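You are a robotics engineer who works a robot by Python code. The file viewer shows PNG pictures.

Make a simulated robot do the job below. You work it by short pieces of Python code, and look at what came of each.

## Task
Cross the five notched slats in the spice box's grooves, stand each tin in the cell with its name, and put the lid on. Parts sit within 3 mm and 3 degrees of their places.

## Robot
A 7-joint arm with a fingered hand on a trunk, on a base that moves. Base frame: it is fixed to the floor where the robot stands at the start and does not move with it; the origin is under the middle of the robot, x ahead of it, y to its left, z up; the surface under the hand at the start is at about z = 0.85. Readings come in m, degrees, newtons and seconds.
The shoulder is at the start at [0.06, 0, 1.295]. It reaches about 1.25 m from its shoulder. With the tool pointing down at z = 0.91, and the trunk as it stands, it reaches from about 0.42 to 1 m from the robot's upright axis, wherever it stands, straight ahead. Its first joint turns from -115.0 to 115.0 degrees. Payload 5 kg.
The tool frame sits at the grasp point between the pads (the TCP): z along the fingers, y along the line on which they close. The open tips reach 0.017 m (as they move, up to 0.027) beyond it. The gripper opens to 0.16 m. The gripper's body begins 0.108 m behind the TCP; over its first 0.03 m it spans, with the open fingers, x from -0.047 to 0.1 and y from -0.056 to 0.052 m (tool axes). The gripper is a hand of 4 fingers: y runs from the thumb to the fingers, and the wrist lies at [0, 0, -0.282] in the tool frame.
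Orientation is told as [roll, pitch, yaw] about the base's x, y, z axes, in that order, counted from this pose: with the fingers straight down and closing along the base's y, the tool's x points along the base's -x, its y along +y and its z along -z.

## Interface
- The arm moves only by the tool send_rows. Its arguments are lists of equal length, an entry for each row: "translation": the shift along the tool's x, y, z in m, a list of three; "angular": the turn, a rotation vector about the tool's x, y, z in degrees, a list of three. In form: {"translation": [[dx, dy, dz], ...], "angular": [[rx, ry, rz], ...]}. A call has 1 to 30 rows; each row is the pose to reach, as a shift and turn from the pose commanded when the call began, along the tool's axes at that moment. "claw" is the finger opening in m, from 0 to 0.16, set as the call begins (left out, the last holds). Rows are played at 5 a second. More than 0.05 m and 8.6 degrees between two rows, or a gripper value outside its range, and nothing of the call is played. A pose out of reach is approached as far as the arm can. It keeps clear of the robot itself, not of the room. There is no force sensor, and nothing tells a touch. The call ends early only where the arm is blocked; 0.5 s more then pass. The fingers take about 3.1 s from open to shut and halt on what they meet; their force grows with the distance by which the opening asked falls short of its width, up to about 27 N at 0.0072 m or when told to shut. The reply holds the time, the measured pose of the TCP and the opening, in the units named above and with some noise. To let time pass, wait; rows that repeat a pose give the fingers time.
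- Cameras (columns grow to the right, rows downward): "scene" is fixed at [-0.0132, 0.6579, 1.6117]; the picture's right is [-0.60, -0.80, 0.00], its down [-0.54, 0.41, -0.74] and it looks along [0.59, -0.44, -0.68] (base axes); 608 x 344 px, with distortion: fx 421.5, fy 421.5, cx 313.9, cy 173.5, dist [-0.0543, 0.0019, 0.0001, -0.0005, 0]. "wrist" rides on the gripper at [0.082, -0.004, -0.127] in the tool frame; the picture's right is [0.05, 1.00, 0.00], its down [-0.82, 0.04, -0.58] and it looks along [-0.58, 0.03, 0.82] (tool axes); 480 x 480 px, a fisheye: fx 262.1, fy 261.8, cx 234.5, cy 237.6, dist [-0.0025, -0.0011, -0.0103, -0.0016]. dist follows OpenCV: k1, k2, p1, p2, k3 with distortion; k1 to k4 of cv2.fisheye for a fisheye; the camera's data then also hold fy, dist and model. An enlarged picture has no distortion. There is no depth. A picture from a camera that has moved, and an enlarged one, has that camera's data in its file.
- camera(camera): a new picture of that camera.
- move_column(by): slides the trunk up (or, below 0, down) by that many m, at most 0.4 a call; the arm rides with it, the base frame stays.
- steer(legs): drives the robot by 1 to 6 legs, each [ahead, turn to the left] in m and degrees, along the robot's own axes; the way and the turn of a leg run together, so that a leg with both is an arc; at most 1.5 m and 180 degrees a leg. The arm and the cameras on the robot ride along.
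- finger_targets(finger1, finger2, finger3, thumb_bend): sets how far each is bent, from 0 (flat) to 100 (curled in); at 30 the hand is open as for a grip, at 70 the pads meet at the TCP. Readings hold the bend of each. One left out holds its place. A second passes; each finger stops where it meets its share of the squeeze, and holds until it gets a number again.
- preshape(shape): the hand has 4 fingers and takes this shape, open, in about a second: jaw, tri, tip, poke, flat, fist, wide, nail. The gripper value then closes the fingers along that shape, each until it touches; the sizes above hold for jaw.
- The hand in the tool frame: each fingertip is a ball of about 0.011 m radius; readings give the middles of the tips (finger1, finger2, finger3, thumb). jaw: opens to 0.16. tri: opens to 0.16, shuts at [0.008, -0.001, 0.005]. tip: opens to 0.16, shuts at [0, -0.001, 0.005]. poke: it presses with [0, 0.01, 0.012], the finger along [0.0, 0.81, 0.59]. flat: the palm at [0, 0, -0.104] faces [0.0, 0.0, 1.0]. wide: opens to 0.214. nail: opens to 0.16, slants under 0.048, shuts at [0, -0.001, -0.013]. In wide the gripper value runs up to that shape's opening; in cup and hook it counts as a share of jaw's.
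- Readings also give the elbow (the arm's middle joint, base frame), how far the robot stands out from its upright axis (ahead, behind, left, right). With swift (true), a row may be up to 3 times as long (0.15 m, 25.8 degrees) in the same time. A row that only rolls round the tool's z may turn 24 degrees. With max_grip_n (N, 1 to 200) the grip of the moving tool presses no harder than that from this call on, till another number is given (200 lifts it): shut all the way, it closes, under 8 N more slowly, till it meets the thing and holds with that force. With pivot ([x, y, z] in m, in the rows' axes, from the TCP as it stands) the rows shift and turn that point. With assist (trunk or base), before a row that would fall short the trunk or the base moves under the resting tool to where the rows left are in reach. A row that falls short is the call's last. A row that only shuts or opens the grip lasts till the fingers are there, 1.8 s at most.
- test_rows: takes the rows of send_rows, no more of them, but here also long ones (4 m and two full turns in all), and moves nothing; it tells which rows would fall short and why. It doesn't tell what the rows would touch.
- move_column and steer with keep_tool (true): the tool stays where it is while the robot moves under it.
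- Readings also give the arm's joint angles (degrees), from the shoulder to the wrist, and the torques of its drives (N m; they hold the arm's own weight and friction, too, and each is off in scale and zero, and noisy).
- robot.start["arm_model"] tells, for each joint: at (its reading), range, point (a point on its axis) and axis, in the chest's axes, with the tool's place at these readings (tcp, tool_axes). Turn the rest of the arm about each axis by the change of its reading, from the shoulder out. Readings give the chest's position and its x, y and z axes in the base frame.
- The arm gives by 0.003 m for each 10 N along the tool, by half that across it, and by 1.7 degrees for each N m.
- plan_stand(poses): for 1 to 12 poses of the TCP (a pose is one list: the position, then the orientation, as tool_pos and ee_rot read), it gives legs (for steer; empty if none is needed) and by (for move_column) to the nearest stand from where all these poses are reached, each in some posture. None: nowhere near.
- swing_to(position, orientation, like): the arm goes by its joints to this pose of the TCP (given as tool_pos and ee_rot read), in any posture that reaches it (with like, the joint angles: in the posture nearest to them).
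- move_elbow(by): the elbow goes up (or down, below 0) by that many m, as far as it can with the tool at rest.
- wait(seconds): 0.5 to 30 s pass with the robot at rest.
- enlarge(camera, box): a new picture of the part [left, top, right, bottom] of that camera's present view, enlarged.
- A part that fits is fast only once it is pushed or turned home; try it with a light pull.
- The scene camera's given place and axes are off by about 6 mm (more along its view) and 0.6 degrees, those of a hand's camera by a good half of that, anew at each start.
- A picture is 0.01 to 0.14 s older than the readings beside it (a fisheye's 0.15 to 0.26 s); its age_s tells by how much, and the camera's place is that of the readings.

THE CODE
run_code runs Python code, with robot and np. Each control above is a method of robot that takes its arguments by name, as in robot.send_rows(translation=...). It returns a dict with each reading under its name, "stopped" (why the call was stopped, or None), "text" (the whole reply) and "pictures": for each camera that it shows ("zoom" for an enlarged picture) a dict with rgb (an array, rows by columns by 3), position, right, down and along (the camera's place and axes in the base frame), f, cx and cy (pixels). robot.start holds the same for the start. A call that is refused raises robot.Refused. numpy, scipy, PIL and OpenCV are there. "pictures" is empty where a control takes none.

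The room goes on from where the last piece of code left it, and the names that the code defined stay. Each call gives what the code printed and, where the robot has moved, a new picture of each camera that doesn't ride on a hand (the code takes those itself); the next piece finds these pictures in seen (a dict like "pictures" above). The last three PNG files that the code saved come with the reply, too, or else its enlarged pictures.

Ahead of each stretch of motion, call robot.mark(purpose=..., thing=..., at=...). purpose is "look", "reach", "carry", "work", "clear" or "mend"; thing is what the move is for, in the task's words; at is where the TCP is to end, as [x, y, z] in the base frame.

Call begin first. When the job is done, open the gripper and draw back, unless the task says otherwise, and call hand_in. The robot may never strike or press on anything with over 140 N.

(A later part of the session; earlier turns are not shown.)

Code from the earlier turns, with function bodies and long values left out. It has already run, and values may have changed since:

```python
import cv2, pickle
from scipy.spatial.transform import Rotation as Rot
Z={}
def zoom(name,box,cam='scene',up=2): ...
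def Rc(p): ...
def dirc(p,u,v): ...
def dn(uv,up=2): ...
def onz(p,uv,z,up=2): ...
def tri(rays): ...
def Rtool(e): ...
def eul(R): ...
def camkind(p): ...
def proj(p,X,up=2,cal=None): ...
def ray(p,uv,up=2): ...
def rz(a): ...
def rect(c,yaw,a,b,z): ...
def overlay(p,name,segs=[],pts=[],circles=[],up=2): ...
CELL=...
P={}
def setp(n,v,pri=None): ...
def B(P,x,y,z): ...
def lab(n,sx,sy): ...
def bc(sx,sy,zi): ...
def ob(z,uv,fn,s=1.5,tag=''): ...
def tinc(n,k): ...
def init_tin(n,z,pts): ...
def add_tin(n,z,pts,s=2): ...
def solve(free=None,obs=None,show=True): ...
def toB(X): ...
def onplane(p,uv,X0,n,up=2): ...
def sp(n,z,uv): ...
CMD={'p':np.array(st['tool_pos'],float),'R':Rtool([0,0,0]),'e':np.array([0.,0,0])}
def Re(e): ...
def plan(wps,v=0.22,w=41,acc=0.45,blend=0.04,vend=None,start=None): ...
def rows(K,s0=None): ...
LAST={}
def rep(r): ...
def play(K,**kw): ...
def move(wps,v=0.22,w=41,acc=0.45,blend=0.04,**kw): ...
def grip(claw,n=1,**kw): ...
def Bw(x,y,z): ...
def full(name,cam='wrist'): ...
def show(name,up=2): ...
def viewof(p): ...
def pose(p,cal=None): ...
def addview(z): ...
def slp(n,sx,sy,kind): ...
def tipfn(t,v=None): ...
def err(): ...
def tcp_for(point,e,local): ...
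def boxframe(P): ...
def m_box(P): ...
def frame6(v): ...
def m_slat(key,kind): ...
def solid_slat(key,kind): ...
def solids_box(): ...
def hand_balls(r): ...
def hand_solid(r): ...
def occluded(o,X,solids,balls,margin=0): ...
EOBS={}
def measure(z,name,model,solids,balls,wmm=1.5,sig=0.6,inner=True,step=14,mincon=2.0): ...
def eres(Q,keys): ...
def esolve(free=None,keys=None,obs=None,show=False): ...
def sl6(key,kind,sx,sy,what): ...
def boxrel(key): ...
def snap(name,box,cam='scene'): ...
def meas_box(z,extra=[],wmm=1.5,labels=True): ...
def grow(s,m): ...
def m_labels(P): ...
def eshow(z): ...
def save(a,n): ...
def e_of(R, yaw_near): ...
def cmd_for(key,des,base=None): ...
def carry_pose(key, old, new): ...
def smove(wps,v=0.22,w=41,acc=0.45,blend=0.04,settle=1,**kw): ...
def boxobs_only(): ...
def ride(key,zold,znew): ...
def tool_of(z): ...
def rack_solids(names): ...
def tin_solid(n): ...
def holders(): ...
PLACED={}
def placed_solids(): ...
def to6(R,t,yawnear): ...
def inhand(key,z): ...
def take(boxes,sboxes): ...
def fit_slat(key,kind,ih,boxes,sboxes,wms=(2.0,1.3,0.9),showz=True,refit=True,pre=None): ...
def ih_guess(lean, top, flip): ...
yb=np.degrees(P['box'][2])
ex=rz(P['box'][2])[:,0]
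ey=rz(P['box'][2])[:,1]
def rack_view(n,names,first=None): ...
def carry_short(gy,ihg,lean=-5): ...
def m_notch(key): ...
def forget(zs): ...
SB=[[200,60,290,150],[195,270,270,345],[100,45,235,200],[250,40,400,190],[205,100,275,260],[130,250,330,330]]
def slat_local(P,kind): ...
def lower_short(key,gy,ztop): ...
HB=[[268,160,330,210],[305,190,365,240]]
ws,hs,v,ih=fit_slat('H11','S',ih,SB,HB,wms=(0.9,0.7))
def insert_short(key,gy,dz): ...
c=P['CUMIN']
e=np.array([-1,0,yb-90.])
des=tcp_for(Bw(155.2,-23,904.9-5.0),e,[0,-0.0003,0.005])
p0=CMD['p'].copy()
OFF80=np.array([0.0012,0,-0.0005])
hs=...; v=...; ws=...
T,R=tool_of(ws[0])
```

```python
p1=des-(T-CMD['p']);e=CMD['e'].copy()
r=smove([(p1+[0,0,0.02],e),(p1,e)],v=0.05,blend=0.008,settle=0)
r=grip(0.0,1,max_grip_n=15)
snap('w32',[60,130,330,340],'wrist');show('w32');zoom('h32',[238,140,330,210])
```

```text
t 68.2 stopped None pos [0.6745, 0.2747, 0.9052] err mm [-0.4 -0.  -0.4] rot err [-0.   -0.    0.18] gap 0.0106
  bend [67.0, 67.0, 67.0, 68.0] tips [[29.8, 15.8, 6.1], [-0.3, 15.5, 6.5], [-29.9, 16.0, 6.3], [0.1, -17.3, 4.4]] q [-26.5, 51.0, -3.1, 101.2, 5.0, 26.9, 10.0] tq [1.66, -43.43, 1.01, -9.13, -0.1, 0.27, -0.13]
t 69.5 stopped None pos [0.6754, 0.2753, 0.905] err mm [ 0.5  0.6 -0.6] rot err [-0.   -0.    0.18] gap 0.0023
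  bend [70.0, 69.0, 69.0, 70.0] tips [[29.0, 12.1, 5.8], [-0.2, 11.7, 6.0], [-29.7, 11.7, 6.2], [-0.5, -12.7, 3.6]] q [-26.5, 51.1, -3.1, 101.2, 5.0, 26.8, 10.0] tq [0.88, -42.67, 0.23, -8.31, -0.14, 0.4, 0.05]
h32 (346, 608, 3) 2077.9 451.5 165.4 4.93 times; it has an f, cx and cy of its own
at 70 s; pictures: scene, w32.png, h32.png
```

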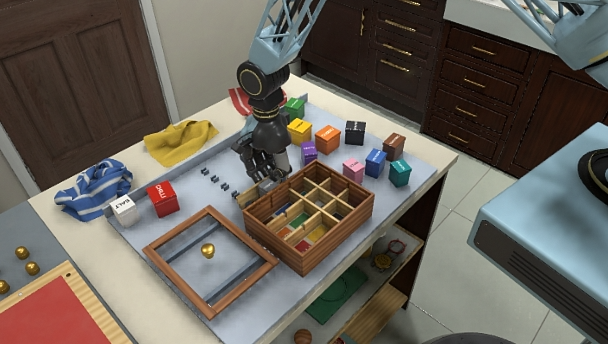

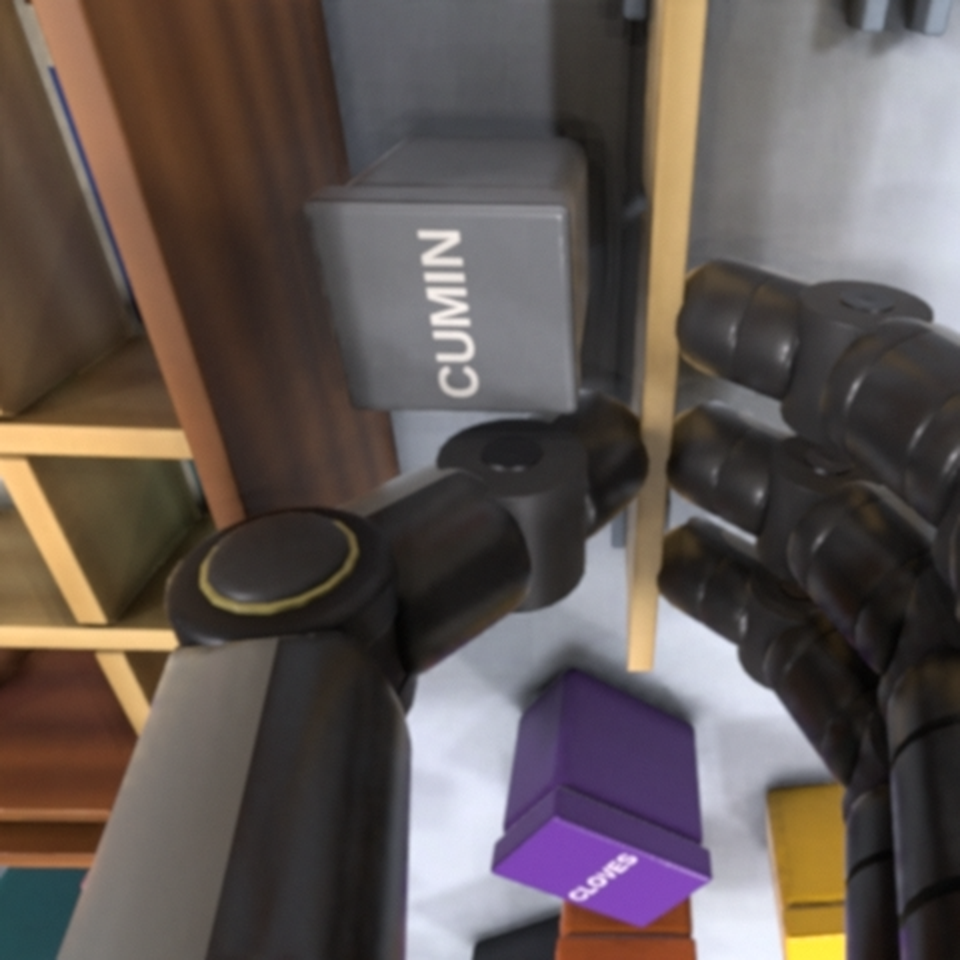

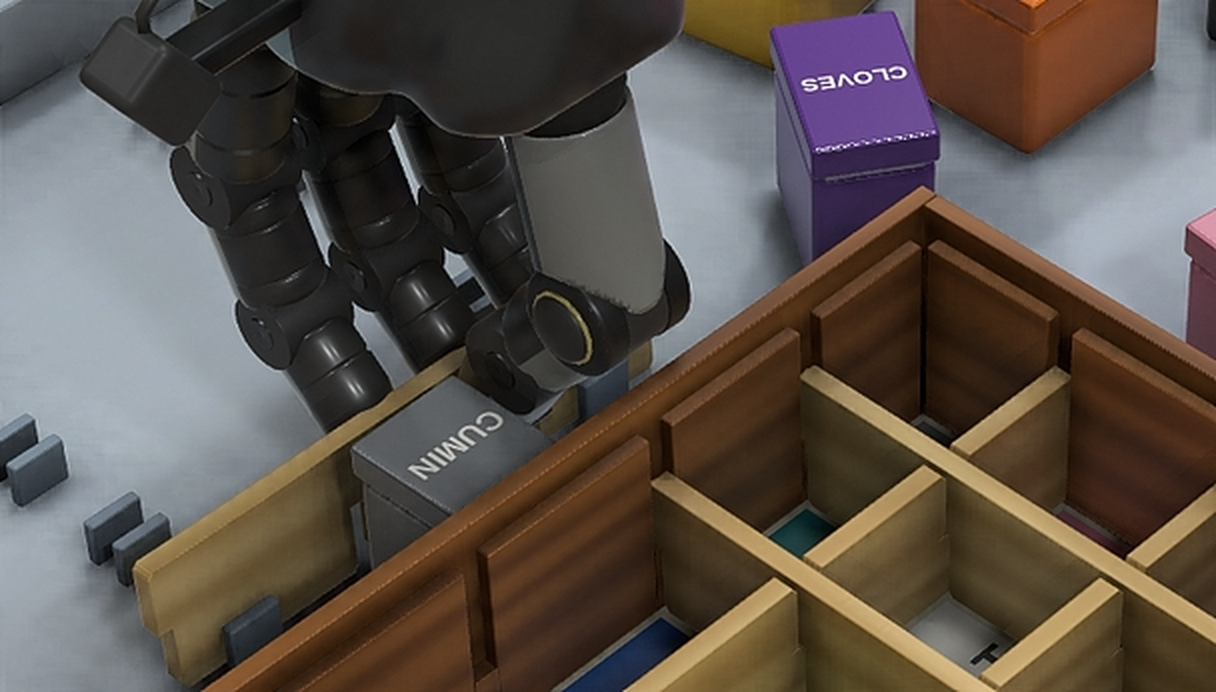

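```python
ihg=ih_guess(3.5,[23,0.8,-0.8],1)
r=carry_short(44,ihg,lean=-3.5)
SB3=[[200,15,290,105],[195,240,270,325],[100,45,235,200],[250,40,400,190],[205,100,275,260],[100,230,230,330]]
HB=[[245,175,310,225],[280,205,345,260]]
ws,hs,v,ih=fit_slat('H12','S',ihg,SB3,HB)
```

```text
t 73.5 stopped None pos [0.5321, 0.3155, 0.974] err mm [-0.3  0.7 -1.9] rot err [0.1  0.17 0.49] gap 0.0017
  bend [69.0, 69.0, 69.0, 70.0] tips [[29.0, 12.1, 5.8], [-0.2, 11.7, 6.0], [-29.7, 11.7, 6.2], [-0.5, -12.7, 3.6]] q [-16.2, 39.5, 19.3, 118.9, -22.7, 23.7, -47.8] tq [0.92, -36.09, 5.01, -6.9, 0.0, 0.42, -0.1]
view [ 0.1161 -0.2272  0.4531 -1.12    1.3471 -0.7031] tool-cmd [ 1.0521  1.1939 -1.1787] [0.176  0.0771 0.4034]
h30_0 lab 11 0.07; h30_0 box 56 0.19; h30_1 lab 41 0.11; h30_1 box 101 0.49; w30_0 H12 34 0.09; w30_1 H12 33 0.21; w30_2 H12 35 0.15; w30_3 H12 17 0.1; w30_4 H12 32 0.2; w30_5 H12 9 0.24; h30_0 H12 17 0.15; h30_1 H12 25 0.12; 
H12 (array([ -0.3304,  43.9345, 974.3941]), array([  0.4429,  -0.5878, -90.8057]))
bottom ends [-84.6855  44.6859 931.6852  84.6628  42.3111 932.9944]
in hand [23.247   1.3042  0.3971] up [ 0.0094  0.0683 -0.9976]
at 74 s; pictures: scene, e1.png, e2.png
```

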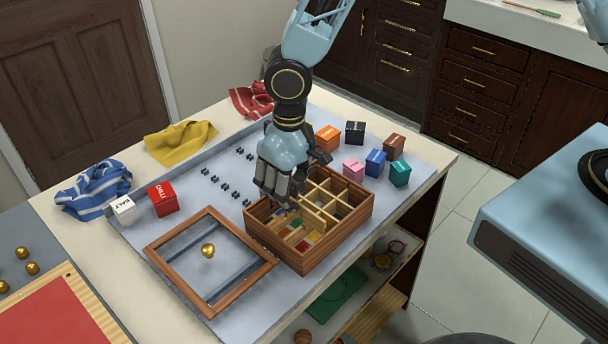

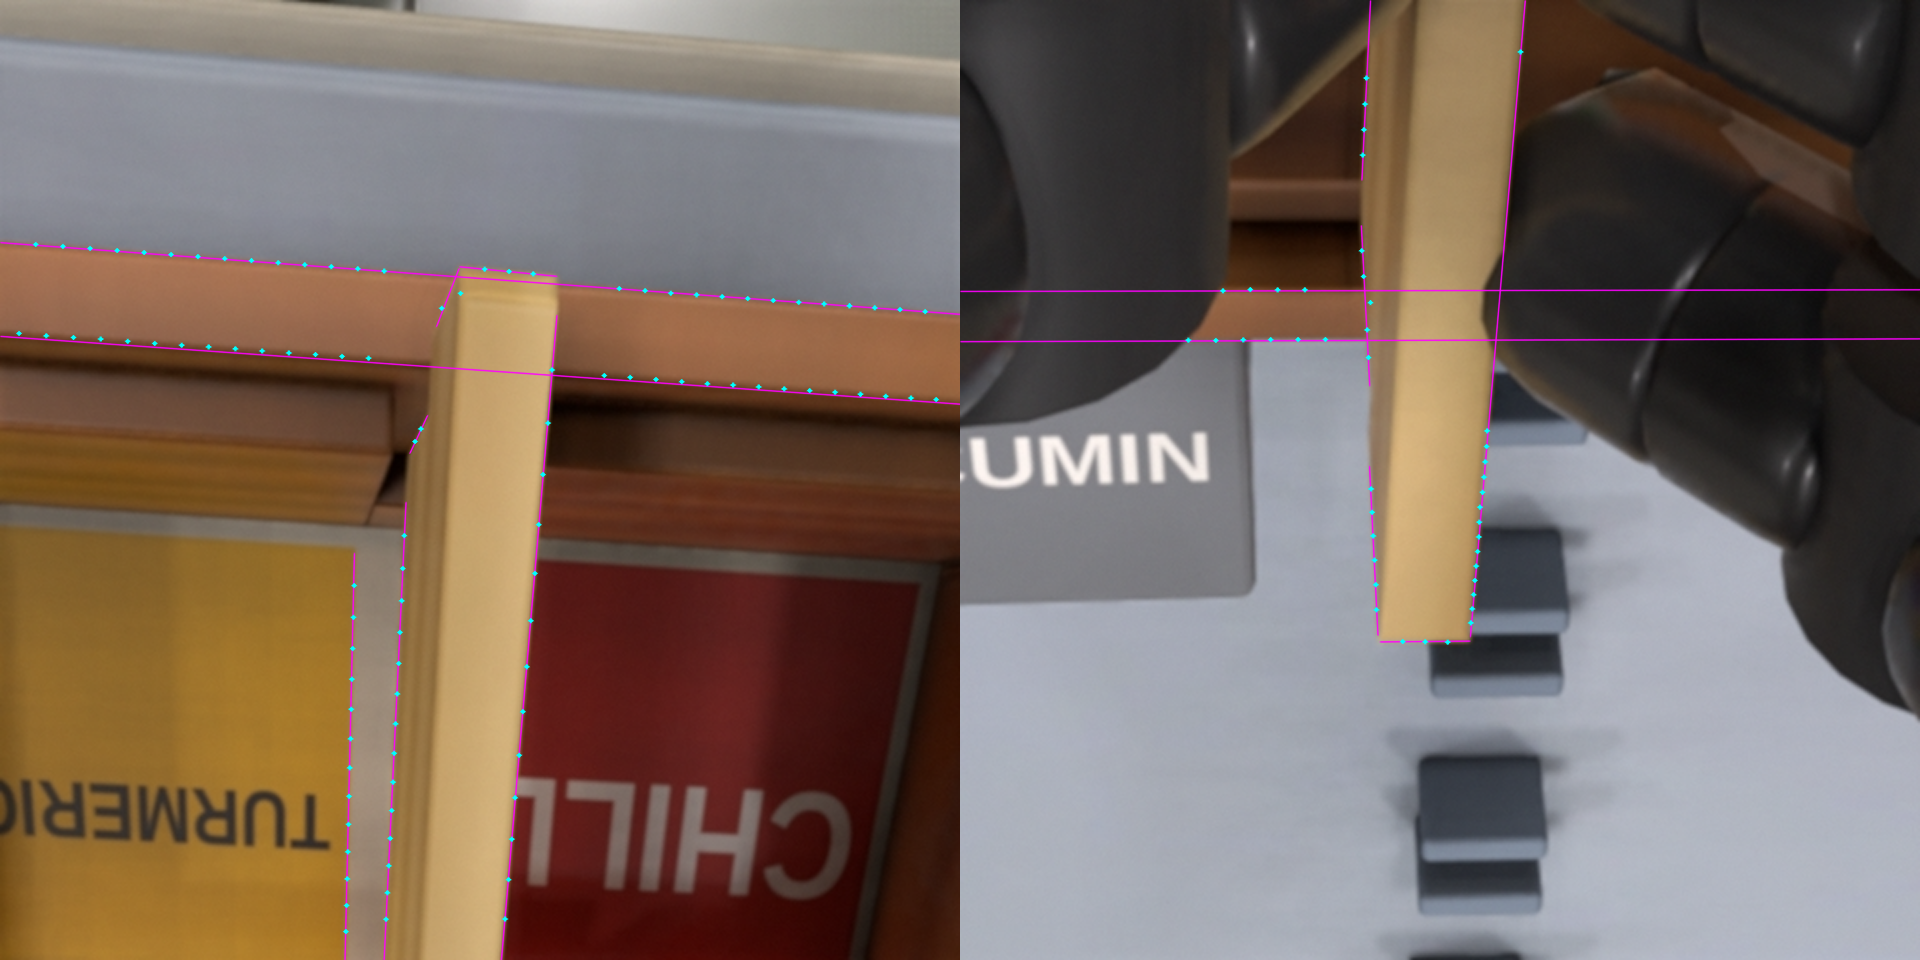

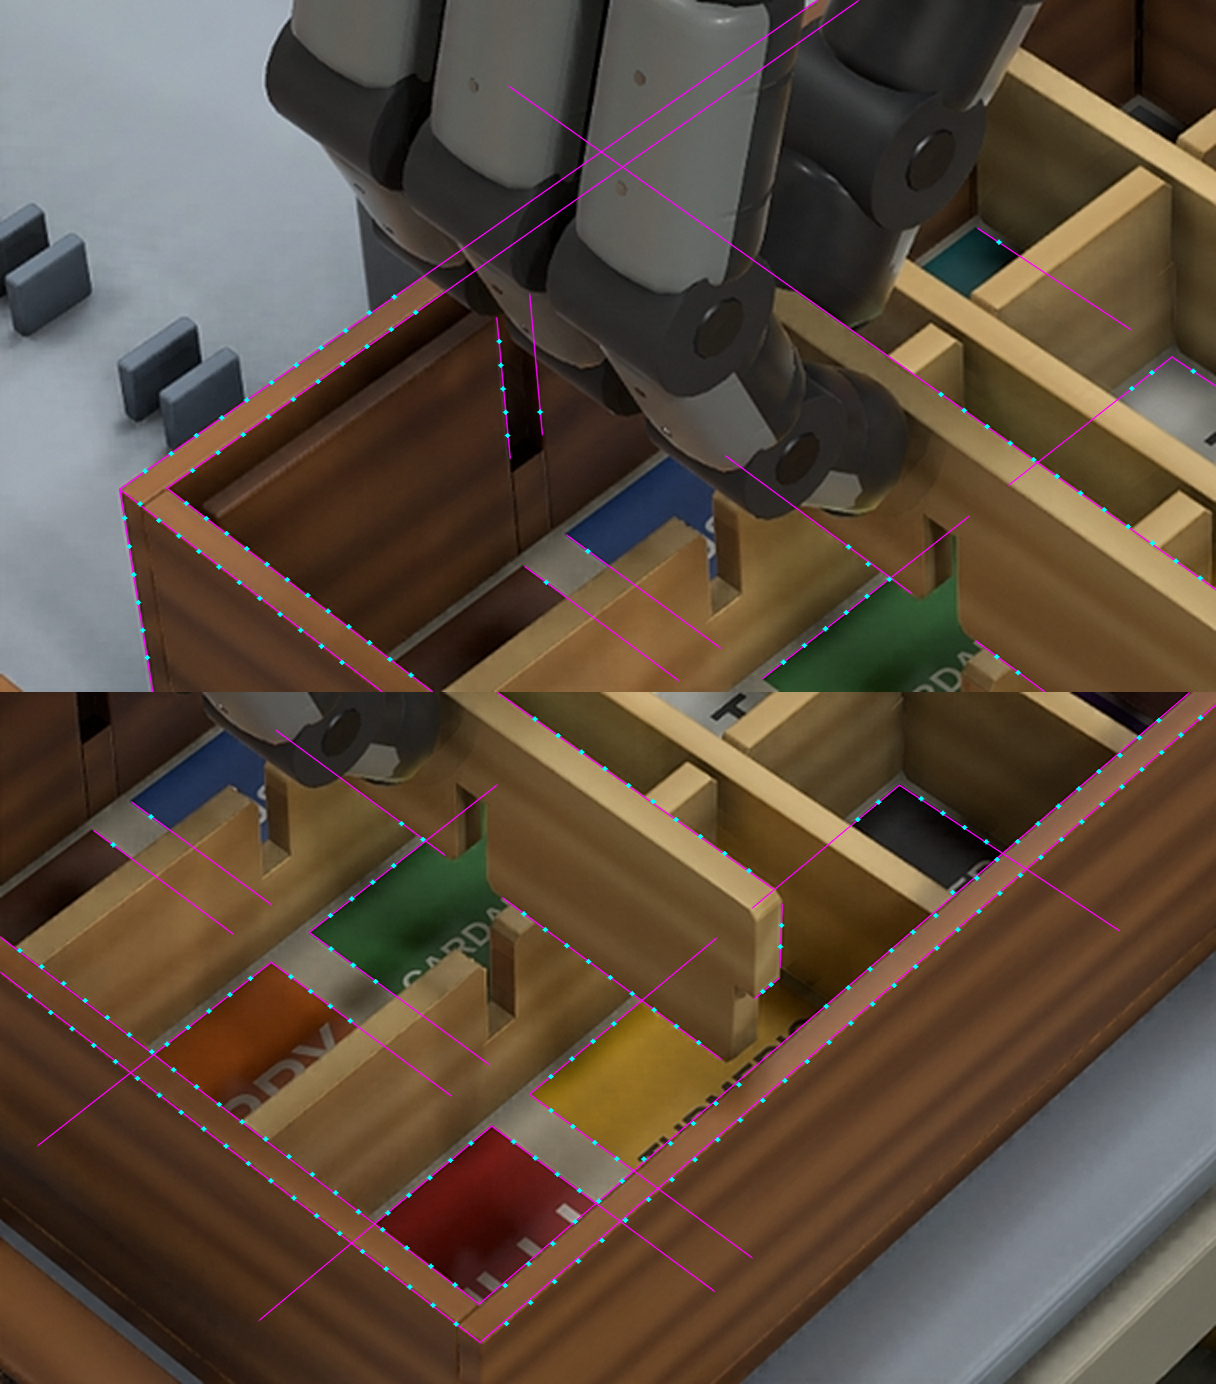

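```python
r=lower_short('H12',44.1,957.5)
ws,hs,v,ih=fit_slat('H13','S',ih,SB3,HB,wms=(0.9,0.7))
```

```text
[0.5325 0.3153 0.9588] [-4.0939  0.435  11.073 ]
t 75.0 stopped None pos [0.5327, 0.3162, 0.9571] err mm [ 0.2  0.9 -1.7] rot err [0.09 0.14 0.4 ] gap 0.0006
  bend [69.0, 69.0, 70.0, 70.0] tips [[29.0, 12.1, 5.8], [-0.2, 11.7, 6.0], [-30.0, 10.9, 6.0], [-0.5, -12.7, 3.6]] q [-15.9, 41.5, 19.3, 118.3, -23.2, 22.6, -48.6] tq [0.18, -36.33, 5.23, -6.32, -0.07, 0.32, -0.07]
view [-0.8618 -0.3264 -0.3224 -1.3704  1.6958 -0.7426] tool-cmd [ 1.4409  1.7657 -0.9982] [0.1089 0.245  0.4257]
h31_0 lab 7 0.07; h31_0 box 48 0.18; h31_1 lab 37 0.11; h31_1 box 102 0.51; w31_0 H13 35 0.28; w31_1 H13 32 0.19; w31_2 H13 33 0.16; w31_3 H13 18 0.18; w31_4 H13 32 0.19; w31_5 H13 9 0.18; h31_0 H13 15 0.17; h31_1 H13 29 0.21; 
H13 (array([  0.4538,  44.4685, 957.6756]), array([ -0.4492,   0.6231, -90.3628]))
bottom ends [-84.5537  45.4606 916.2855  84.8077  44.3953 914.9578]
in hand [23.2008  1.1993  0.4637] up [ 0.0047  0.0585 -0.9983]
at 75 s; pictures: scene, e1.png, e2.png
```

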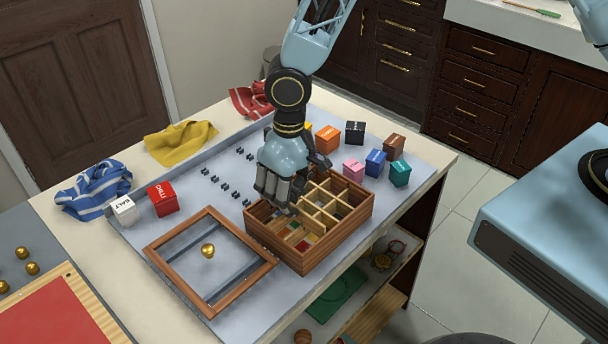

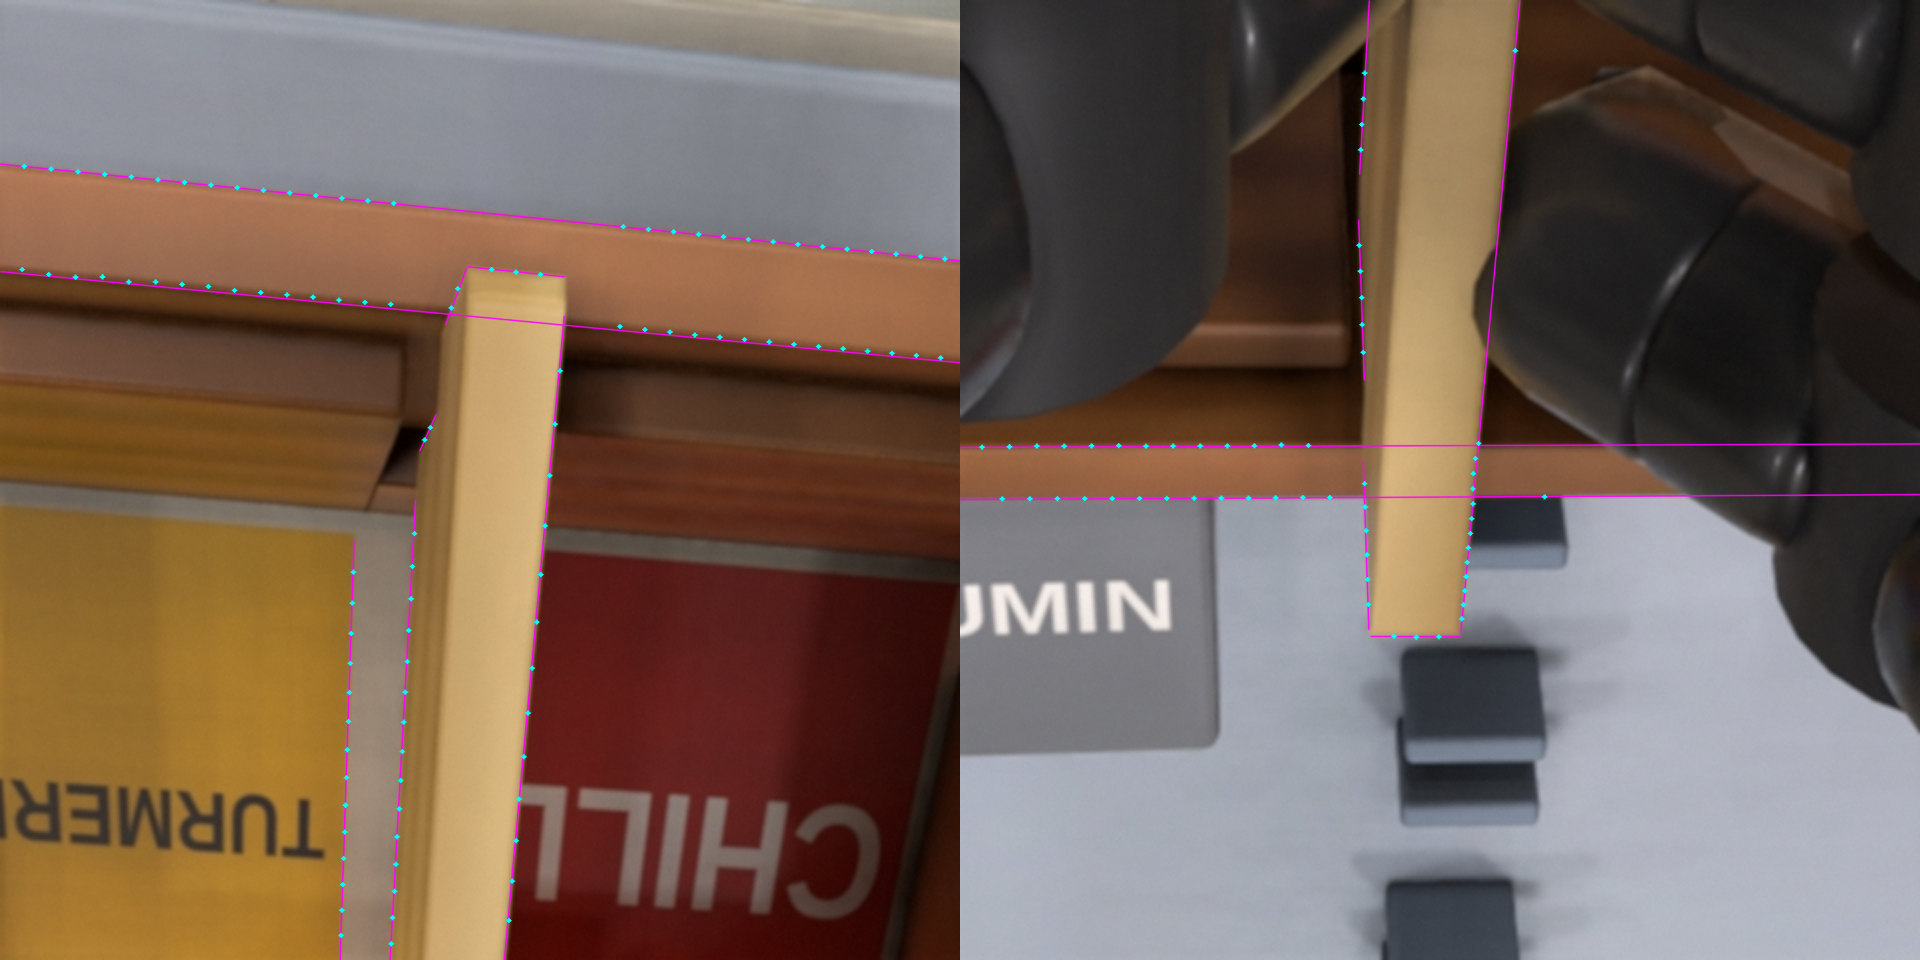

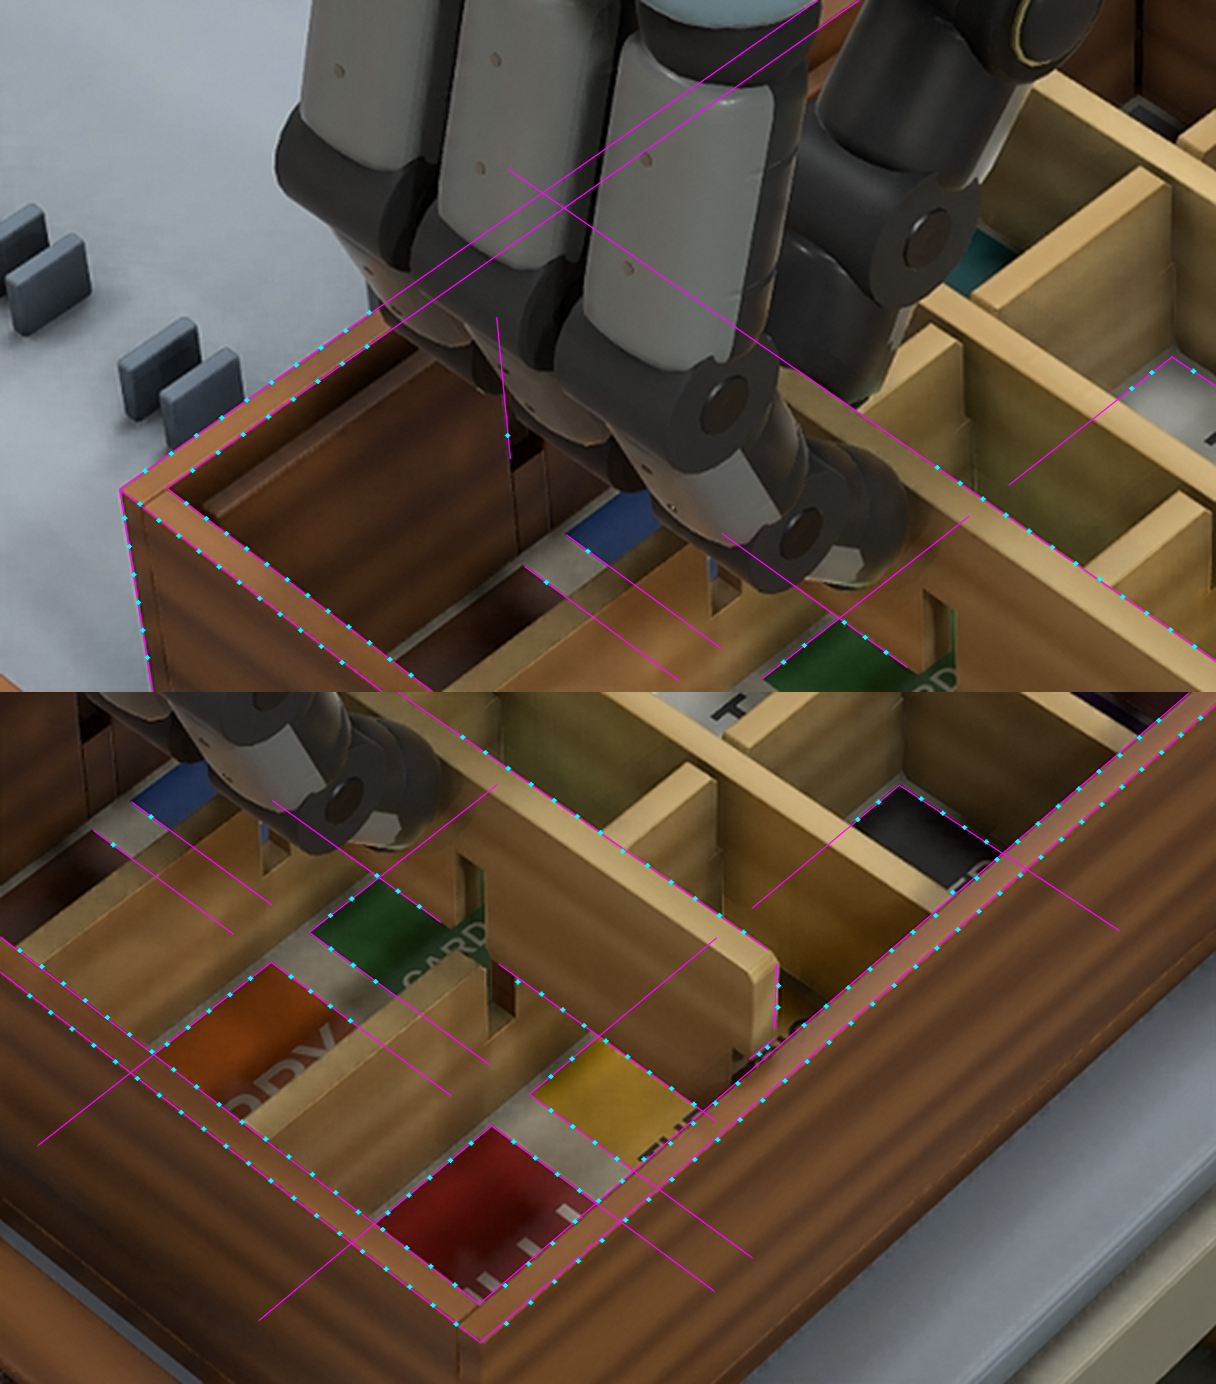

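```python
p1,e1=cmd_for('H13',np.r_[Bw(0.1,44.0,952.8),0,0,P['box'][2]-np.pi/2]);e1[1]=CMD['e'][1]+0.5*(e1[1]-CMD['e'][1]);print(p1,e1)
K=np.array([np.r_[p1+[0,0,d],e1] for d in [0.0045,0.0025,0,0,0]]);r=play(K)
ws,hs,v,ih=fit_slat('H14','S',ih,SB3,HB,wms=(0.9,0.6))
```

```text
[0.5323 0.3149 0.9541] [-3.4619  0.2166 11.449 ]
t 76.1 stopped None pos [0.5326, 0.3166, 0.9537] err mm [ 0.3  1.7 -0.4] rot err [-0.24  0.16  0.37] gap 0.0006
  bend [69.0, 69.0, 70.0, 70.0] tips [[29.0, 12.1, 5.8], [-0.2, 11.7, 6.0], [-30.0, 10.9, 6.0], [-0.5, -12.7, 3.6]] q [-16.7, 41.8, 18.5, 118.5, -23.9, 22.1, -48.3] tq [-0.39, -35.87, 5.66, -6.57, -0.2, 0.29, -0.08]
view [-0.3296  0.7553  0.0937  0.1886  1.7623 -2.0165] tool-cmd [ 1.5348  1.9776 -0.3553] [-0.0726  0.0938  0.2954]
h32_0 lab 7 0.06; h32_0 box 46 0.18; h32_1 lab 37 0.11; h32_1 box 102 0.5; w32_0 H14 35 0.17; w32_1 H14 32 0.28; w32_2 H14 34 0.14; w32_3 H14 18 0.12; w32_4 H14 32 0.15; w32_5 H14 7 0.17; h32_0 H14 15 0.17; h32_1 H14 26 0.12; 
H14 (array([  0.3471,  44.1226, 953.7052]), array([ -0.3274,   0.1897, -89.8662]))
bottom ends [-84.5769  44.0628 912.1323  84.7898  44.4598 911.1644]
in hand [23.0847  1.1934  0.2307] up [ 0.0001  0.0582 -0.9983]
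at 76 s; pictures: scene, e1.png, e2.png
```

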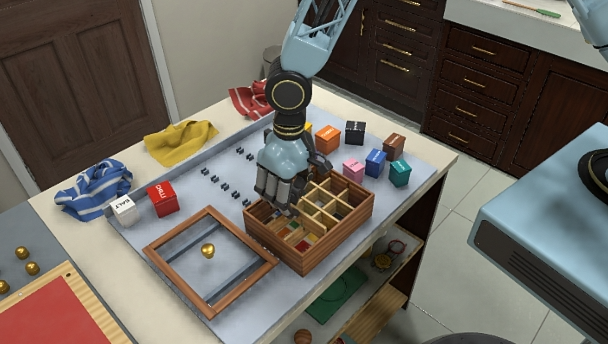

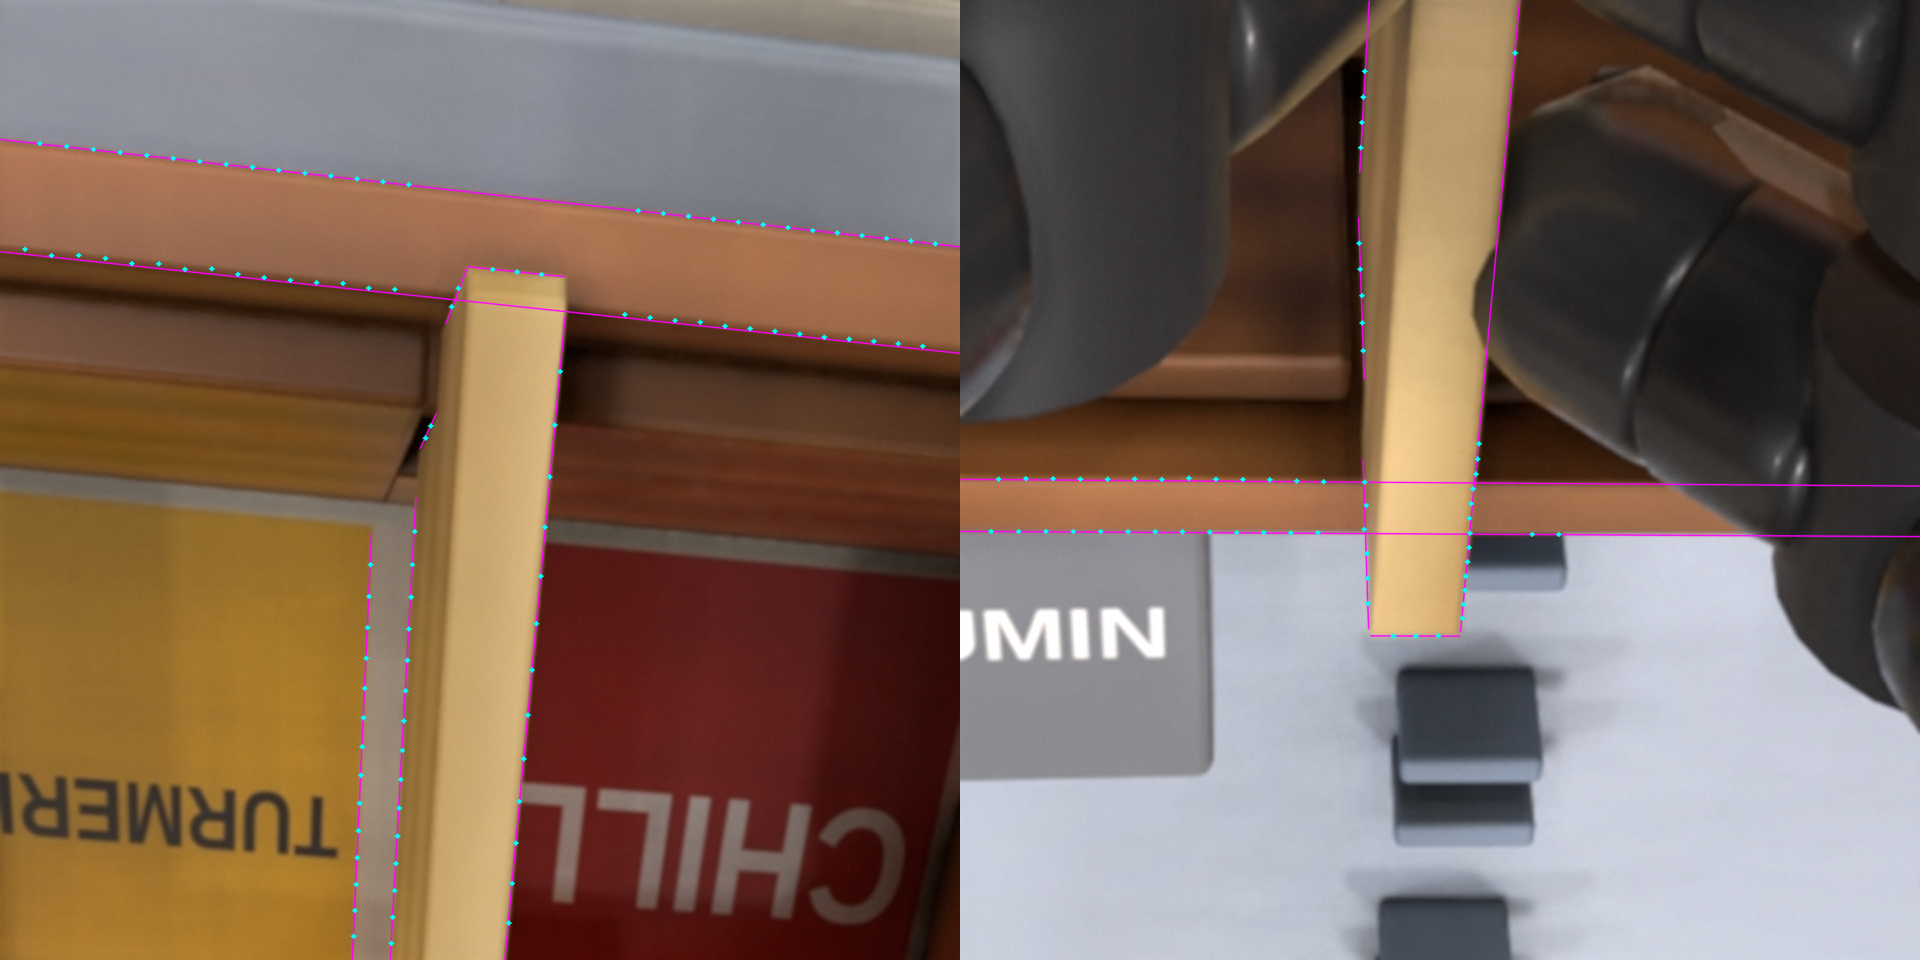

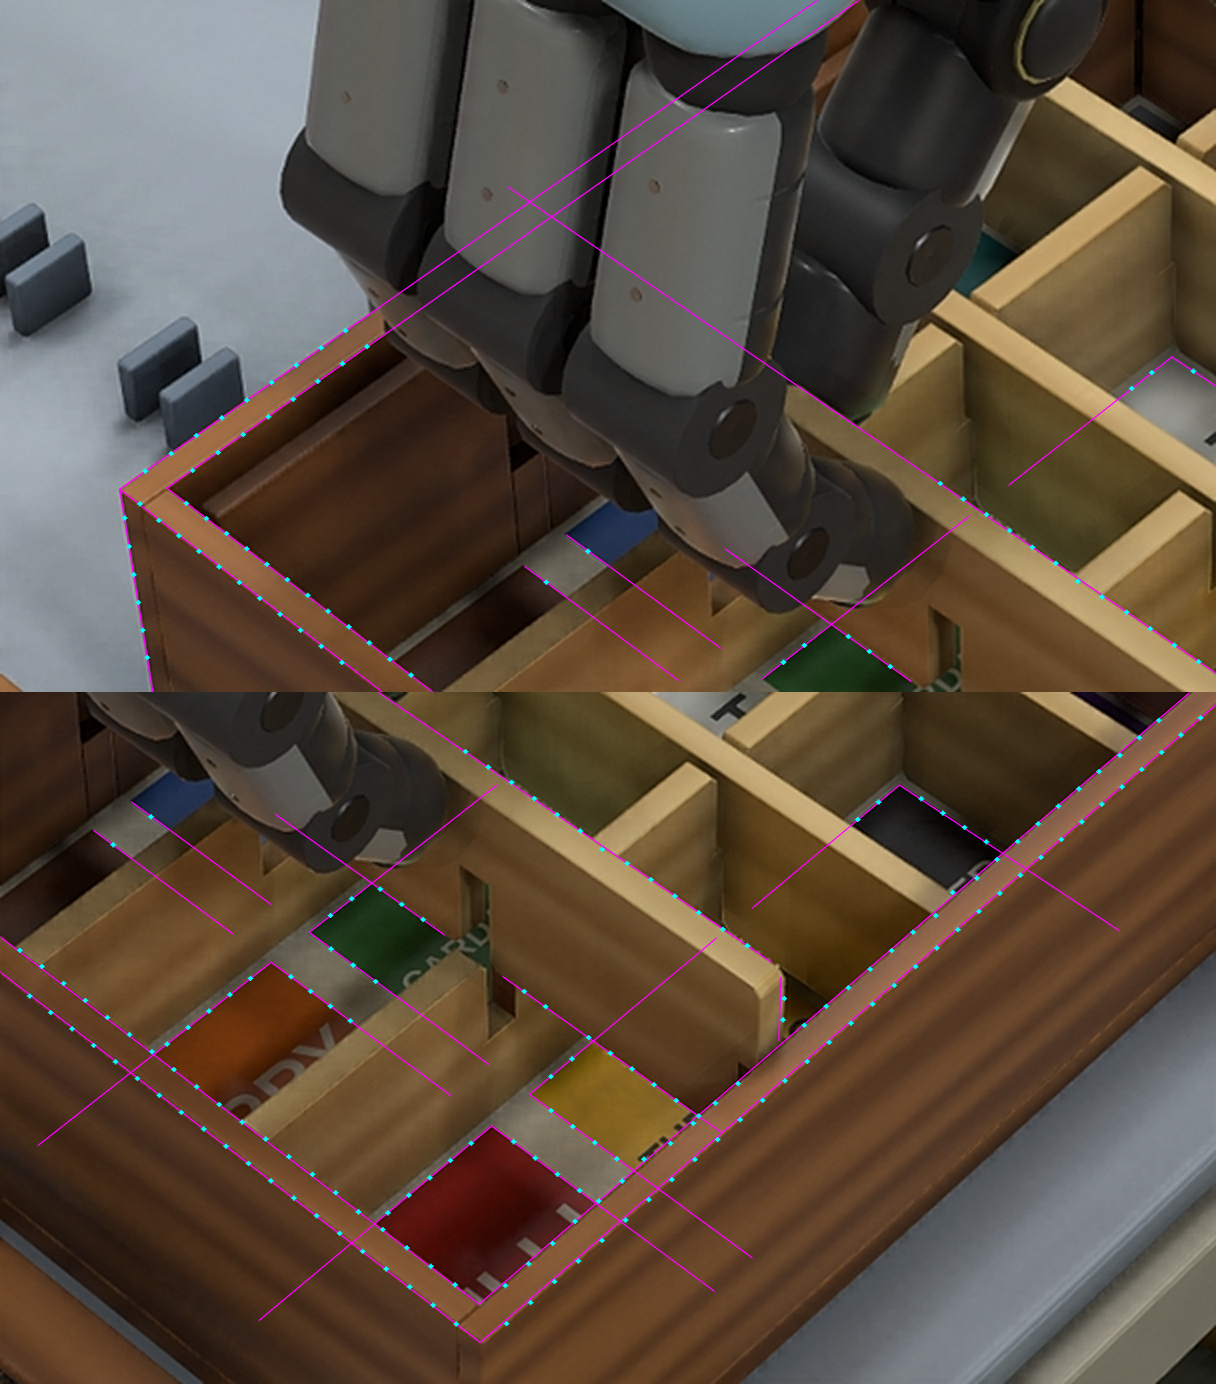

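```python
p1=CMD['p']-[0,0,0.026]-ex*0.0003-ey*0.0002;e1=CMD['e'].copy()
r=smove([(p1,e1)],v=0.025,acc=0.15,settle=0)
snap('w33a',[200,15,290,105],'wrist');snap('w33b',[195,240,270,325],'wrist')
save(np.hstack([cv2.resize(Z[z]['rgb'],None,fx=1.5,fy=1.5) for z in ['w33a','w33b']]),'e1')
```

```text
t 78.0 stopped None pos [0.5317, 0.3153, 0.9271] err mm [-0.3  0.6 -1. ] rot err [-0.24  0.16  0.37] gap 0.0006
  bend [69.0, 69.0, 70.0, 70.0] tips [[29.0, 12.1, 5.8], [-0.2, 11.7, 6.0], [-30.0, 10.9, 6.0], [-0.5, -12.7, 3.6]] q [-18.0, 44.3, 16.8, 118.1, -24.9, 19.6, -47.5] tq [0.06, -36.73, 3.86, -7.45, 0.0, 0.69, 0.06]
at 78 s; pictures: scene, e1.png
```

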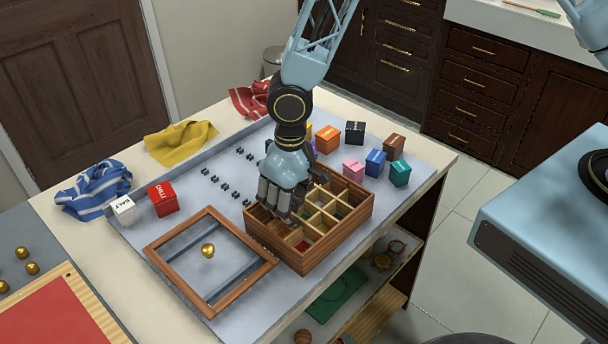

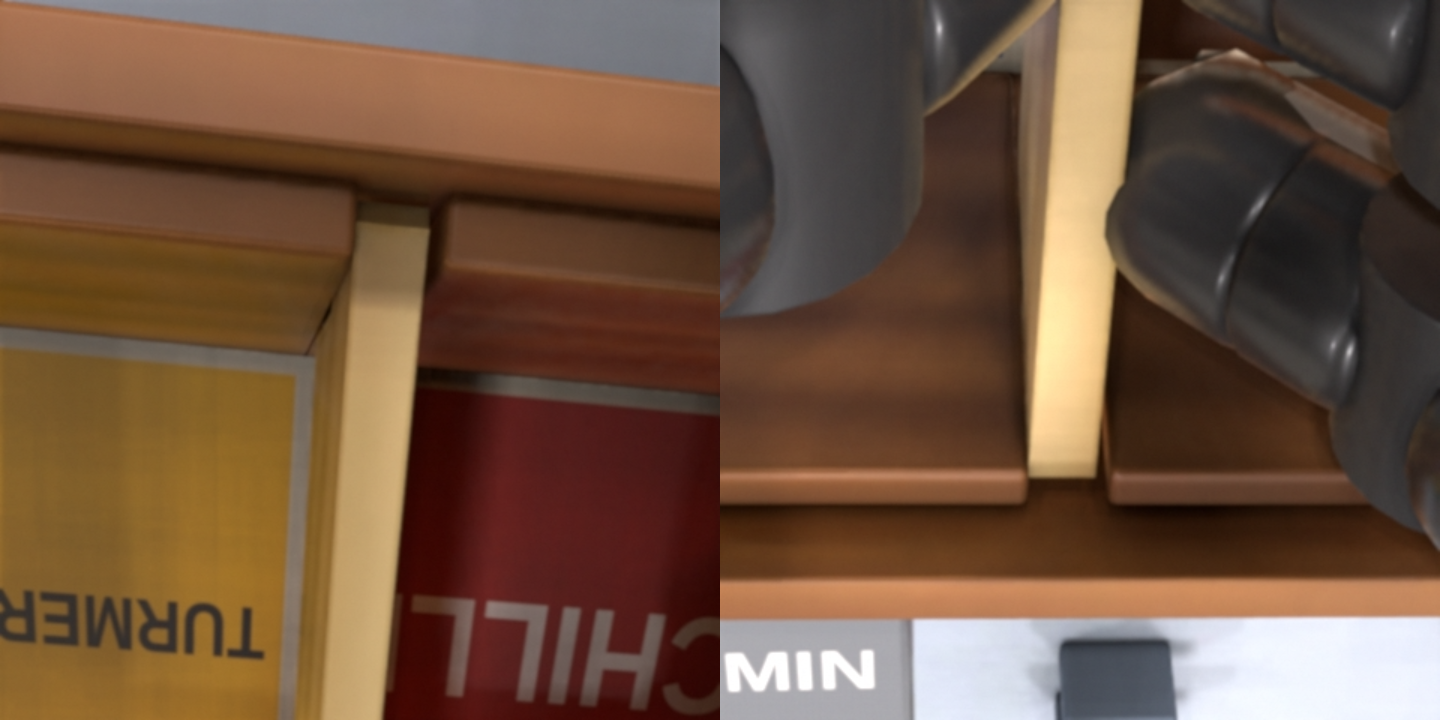

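```python
robot.mark(purpose='clear',thing='short notched slat',at=list(map(float,CMD['p']+[0.02,0.025,0.075])))
r=grip(0.0125,1)
P['PS3']=np.r_[Bw(0,44,913.2),0,0,P['box'][2]-np.pi/2];PLACED['PS3']='S'
p0=CMD['p'].copy()
r=smove([(p0+[0,0,0.055],CMD['e']),(p0+[0.02,0.025,0.075],[0,0,5])],v=0.15,blend=0.03,settle=0)
robot.mark(purpose='reach',thing='salt tin',at=[0.784,0.608,0.925])
r=robot.preshape(shape='tip');rep(r)
full('W34');show('W34');zoom('h34',[215,110,380,270])
TXT={'FENNEL':('tins1',(935,475),(980,523)),'MUSTARD':('tins1',(815,408),(780,460)),'MACE':('tins1',(667,480),(630,503)),'CINNAMON':('tins1',(938,303),(890,353)),'PEPPER':('tins1',(657,255),(663,214)),'CURRY':('tins1',(445,300),(510,260)),'TURMERIC':('tins1',(265,255),(315,210)),'CLOVES':('tins1',(383,380),(322,386)),'CARDAMOM':('tins1',(240,107),(278,68)),'SALT':('tins2',(425,325),(312,392)),'CHILLI':('tins2',(752,175),(815,285)),'CUMIN':('sA',(1060,348),(980,405))}
for n,(z,a,b) in TXT.items():
    d=onz(Z[z],b,0.918)-onz(Z[z],a,0.918);h=np.arctan2(d[1],d[0]);k=np.round((h-P[n][2])/(np.pi/2));hh=P[n][2]+k*np.pi/2
    dims=(P[n][4],P[n][3]) if k%2==0 else (P[n][3],P[n][4])
    setp('T'+n,[P[n][0],P[n][1],P['tinz'][0],0,0,hh+np.pi/2])
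    print(n,CELL[n],np.round(P[n][:2],4),'text',round(np.degrees(h)),'tin yaw',round(np.degrees(hh)+90,1),'dims',np.round(np.array(dims)*1000,1),'turn',round((yb-np.degrees(hh)-90+180)%360-180,1))
```

```text
t 79.2 stopped None pos [0.5319, 0.3154, 0.9273] err mm [-0.1  0.7 -0.8] rot err [-0.24  0.16  0.37] gap 0.0114
  bend [66.0, 67.0, 67.0, 68.0] tips [[30.7, 18.3, 6.4], [0.0, 16.5, 5.7], [-30.0, 16.5, 6.0], [0.0, -18.9, 5.2]] q [-18.0, 44.3, 16.8, 118.0, -24.9, 19.7, -47.5] tq [0.96, -37.37, 5.2, -6.65, -0.11, 0.35, 0.04]
t 80.5 stopped None pos [0.5536, 0.3388, 1.0029] err mm [ 1.6 -0.9 -0.2] rot err [0. 0. 0.] gap 0.0138
  bend [67.0, 67.0, 67.0, 66.0] tips [[29.8, 17.5, 5.6], [0.0, 16.5, 5.7], [-30.0, 16.5, 6.0], [0.1, -18.8, 3.8]] q [-21.4, 38.4, 16.3, 113.7, -20.0, 30.3, -43.3] tq [0.53, -37.35, 5.2, -8.18, -0.2, 0.53, 0.02]
t 81.4 stopped None pos [0.5534, 0.3391, 1.003] err mm [ 1.4 -0.6 -0.1] rot err [ 0.   0.  -0.1] gap 0.1595
  bend [8.0, 31.0, 5.0, 31.0] tips [[30.0, 116.6, -6.6], [-0.1, 88.3, 6.2], [-30.0, 119.9, -9.8], [-1.3, -89.3, 6.1]] q [-21.4, 38.4, 16.4, 113.8, -20.0, 30.3, -43.3] tq [0.71, -36.25, 4.45, -9.14, -0.21, 0.36, -0.1]
h34 (346, 608, 3) 906.1 339.4 137.0 2.15 times; it has an f, cx and cy of its own
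FENNEL (2, 1) [0.4969 0.0014] text 168 tin yaw 257.0 dims [38.  42.1] turn 113.3
MUSTARD (2, 2) [0.562  0.0247] text 115 tin yaw 202.3 dims [38.  49.6] turn 168.0
MACE (1, 0) [0.571  0.0942] text 95 tin yaw 182.8 dims [46.  34.2] turn -172.6
CINNAMON (2, 3) [ 0.5822 -0.0614] text 107 tin yaw 194.6 dims [37.6 58. ] turn 175.7
PEPPER (0, 1) [ 0.6944 -0.0208] text -46 tin yaw 44.2 dims [53.9 41.3] turn -33.9
CURRY (1, 3) [0.716  0.0622] text -82 tin yaw 10.5 dims [46.4 58.1] turn -0.3
TURMERIC (0, 2) [0.7897 0.1053] text -69 tin yaw 19.9 dims [53.9 49.7] turn -9.6
CLOVES (0, 0) [0.6918 0.1443] text 62 tin yaw 155.7 dims [53.6 33.8] turn -145.4
CARDAMOM (1, 2) [0.8908 0.0509] text -64 tin yaw 27.1 dims [46.1 49.2] turn -16.9
SALT (1, 1) [0.7848 0.607 ] text 102 tin yaw 188.1 dims [46.4 42.4] turn -177.8
CHILLI (0, 3) [0.7703 0.5196] text 177 tin yaw 267.0 dims [53.9 58. ] turn 103.3
CUMIN (2, 0) [0.6359 0.3047] text 101 tin yaw 192.0 dims [37.6 34.3] turn 178.3
at 81 s; pictures: scene, W34.png, h34.png
```

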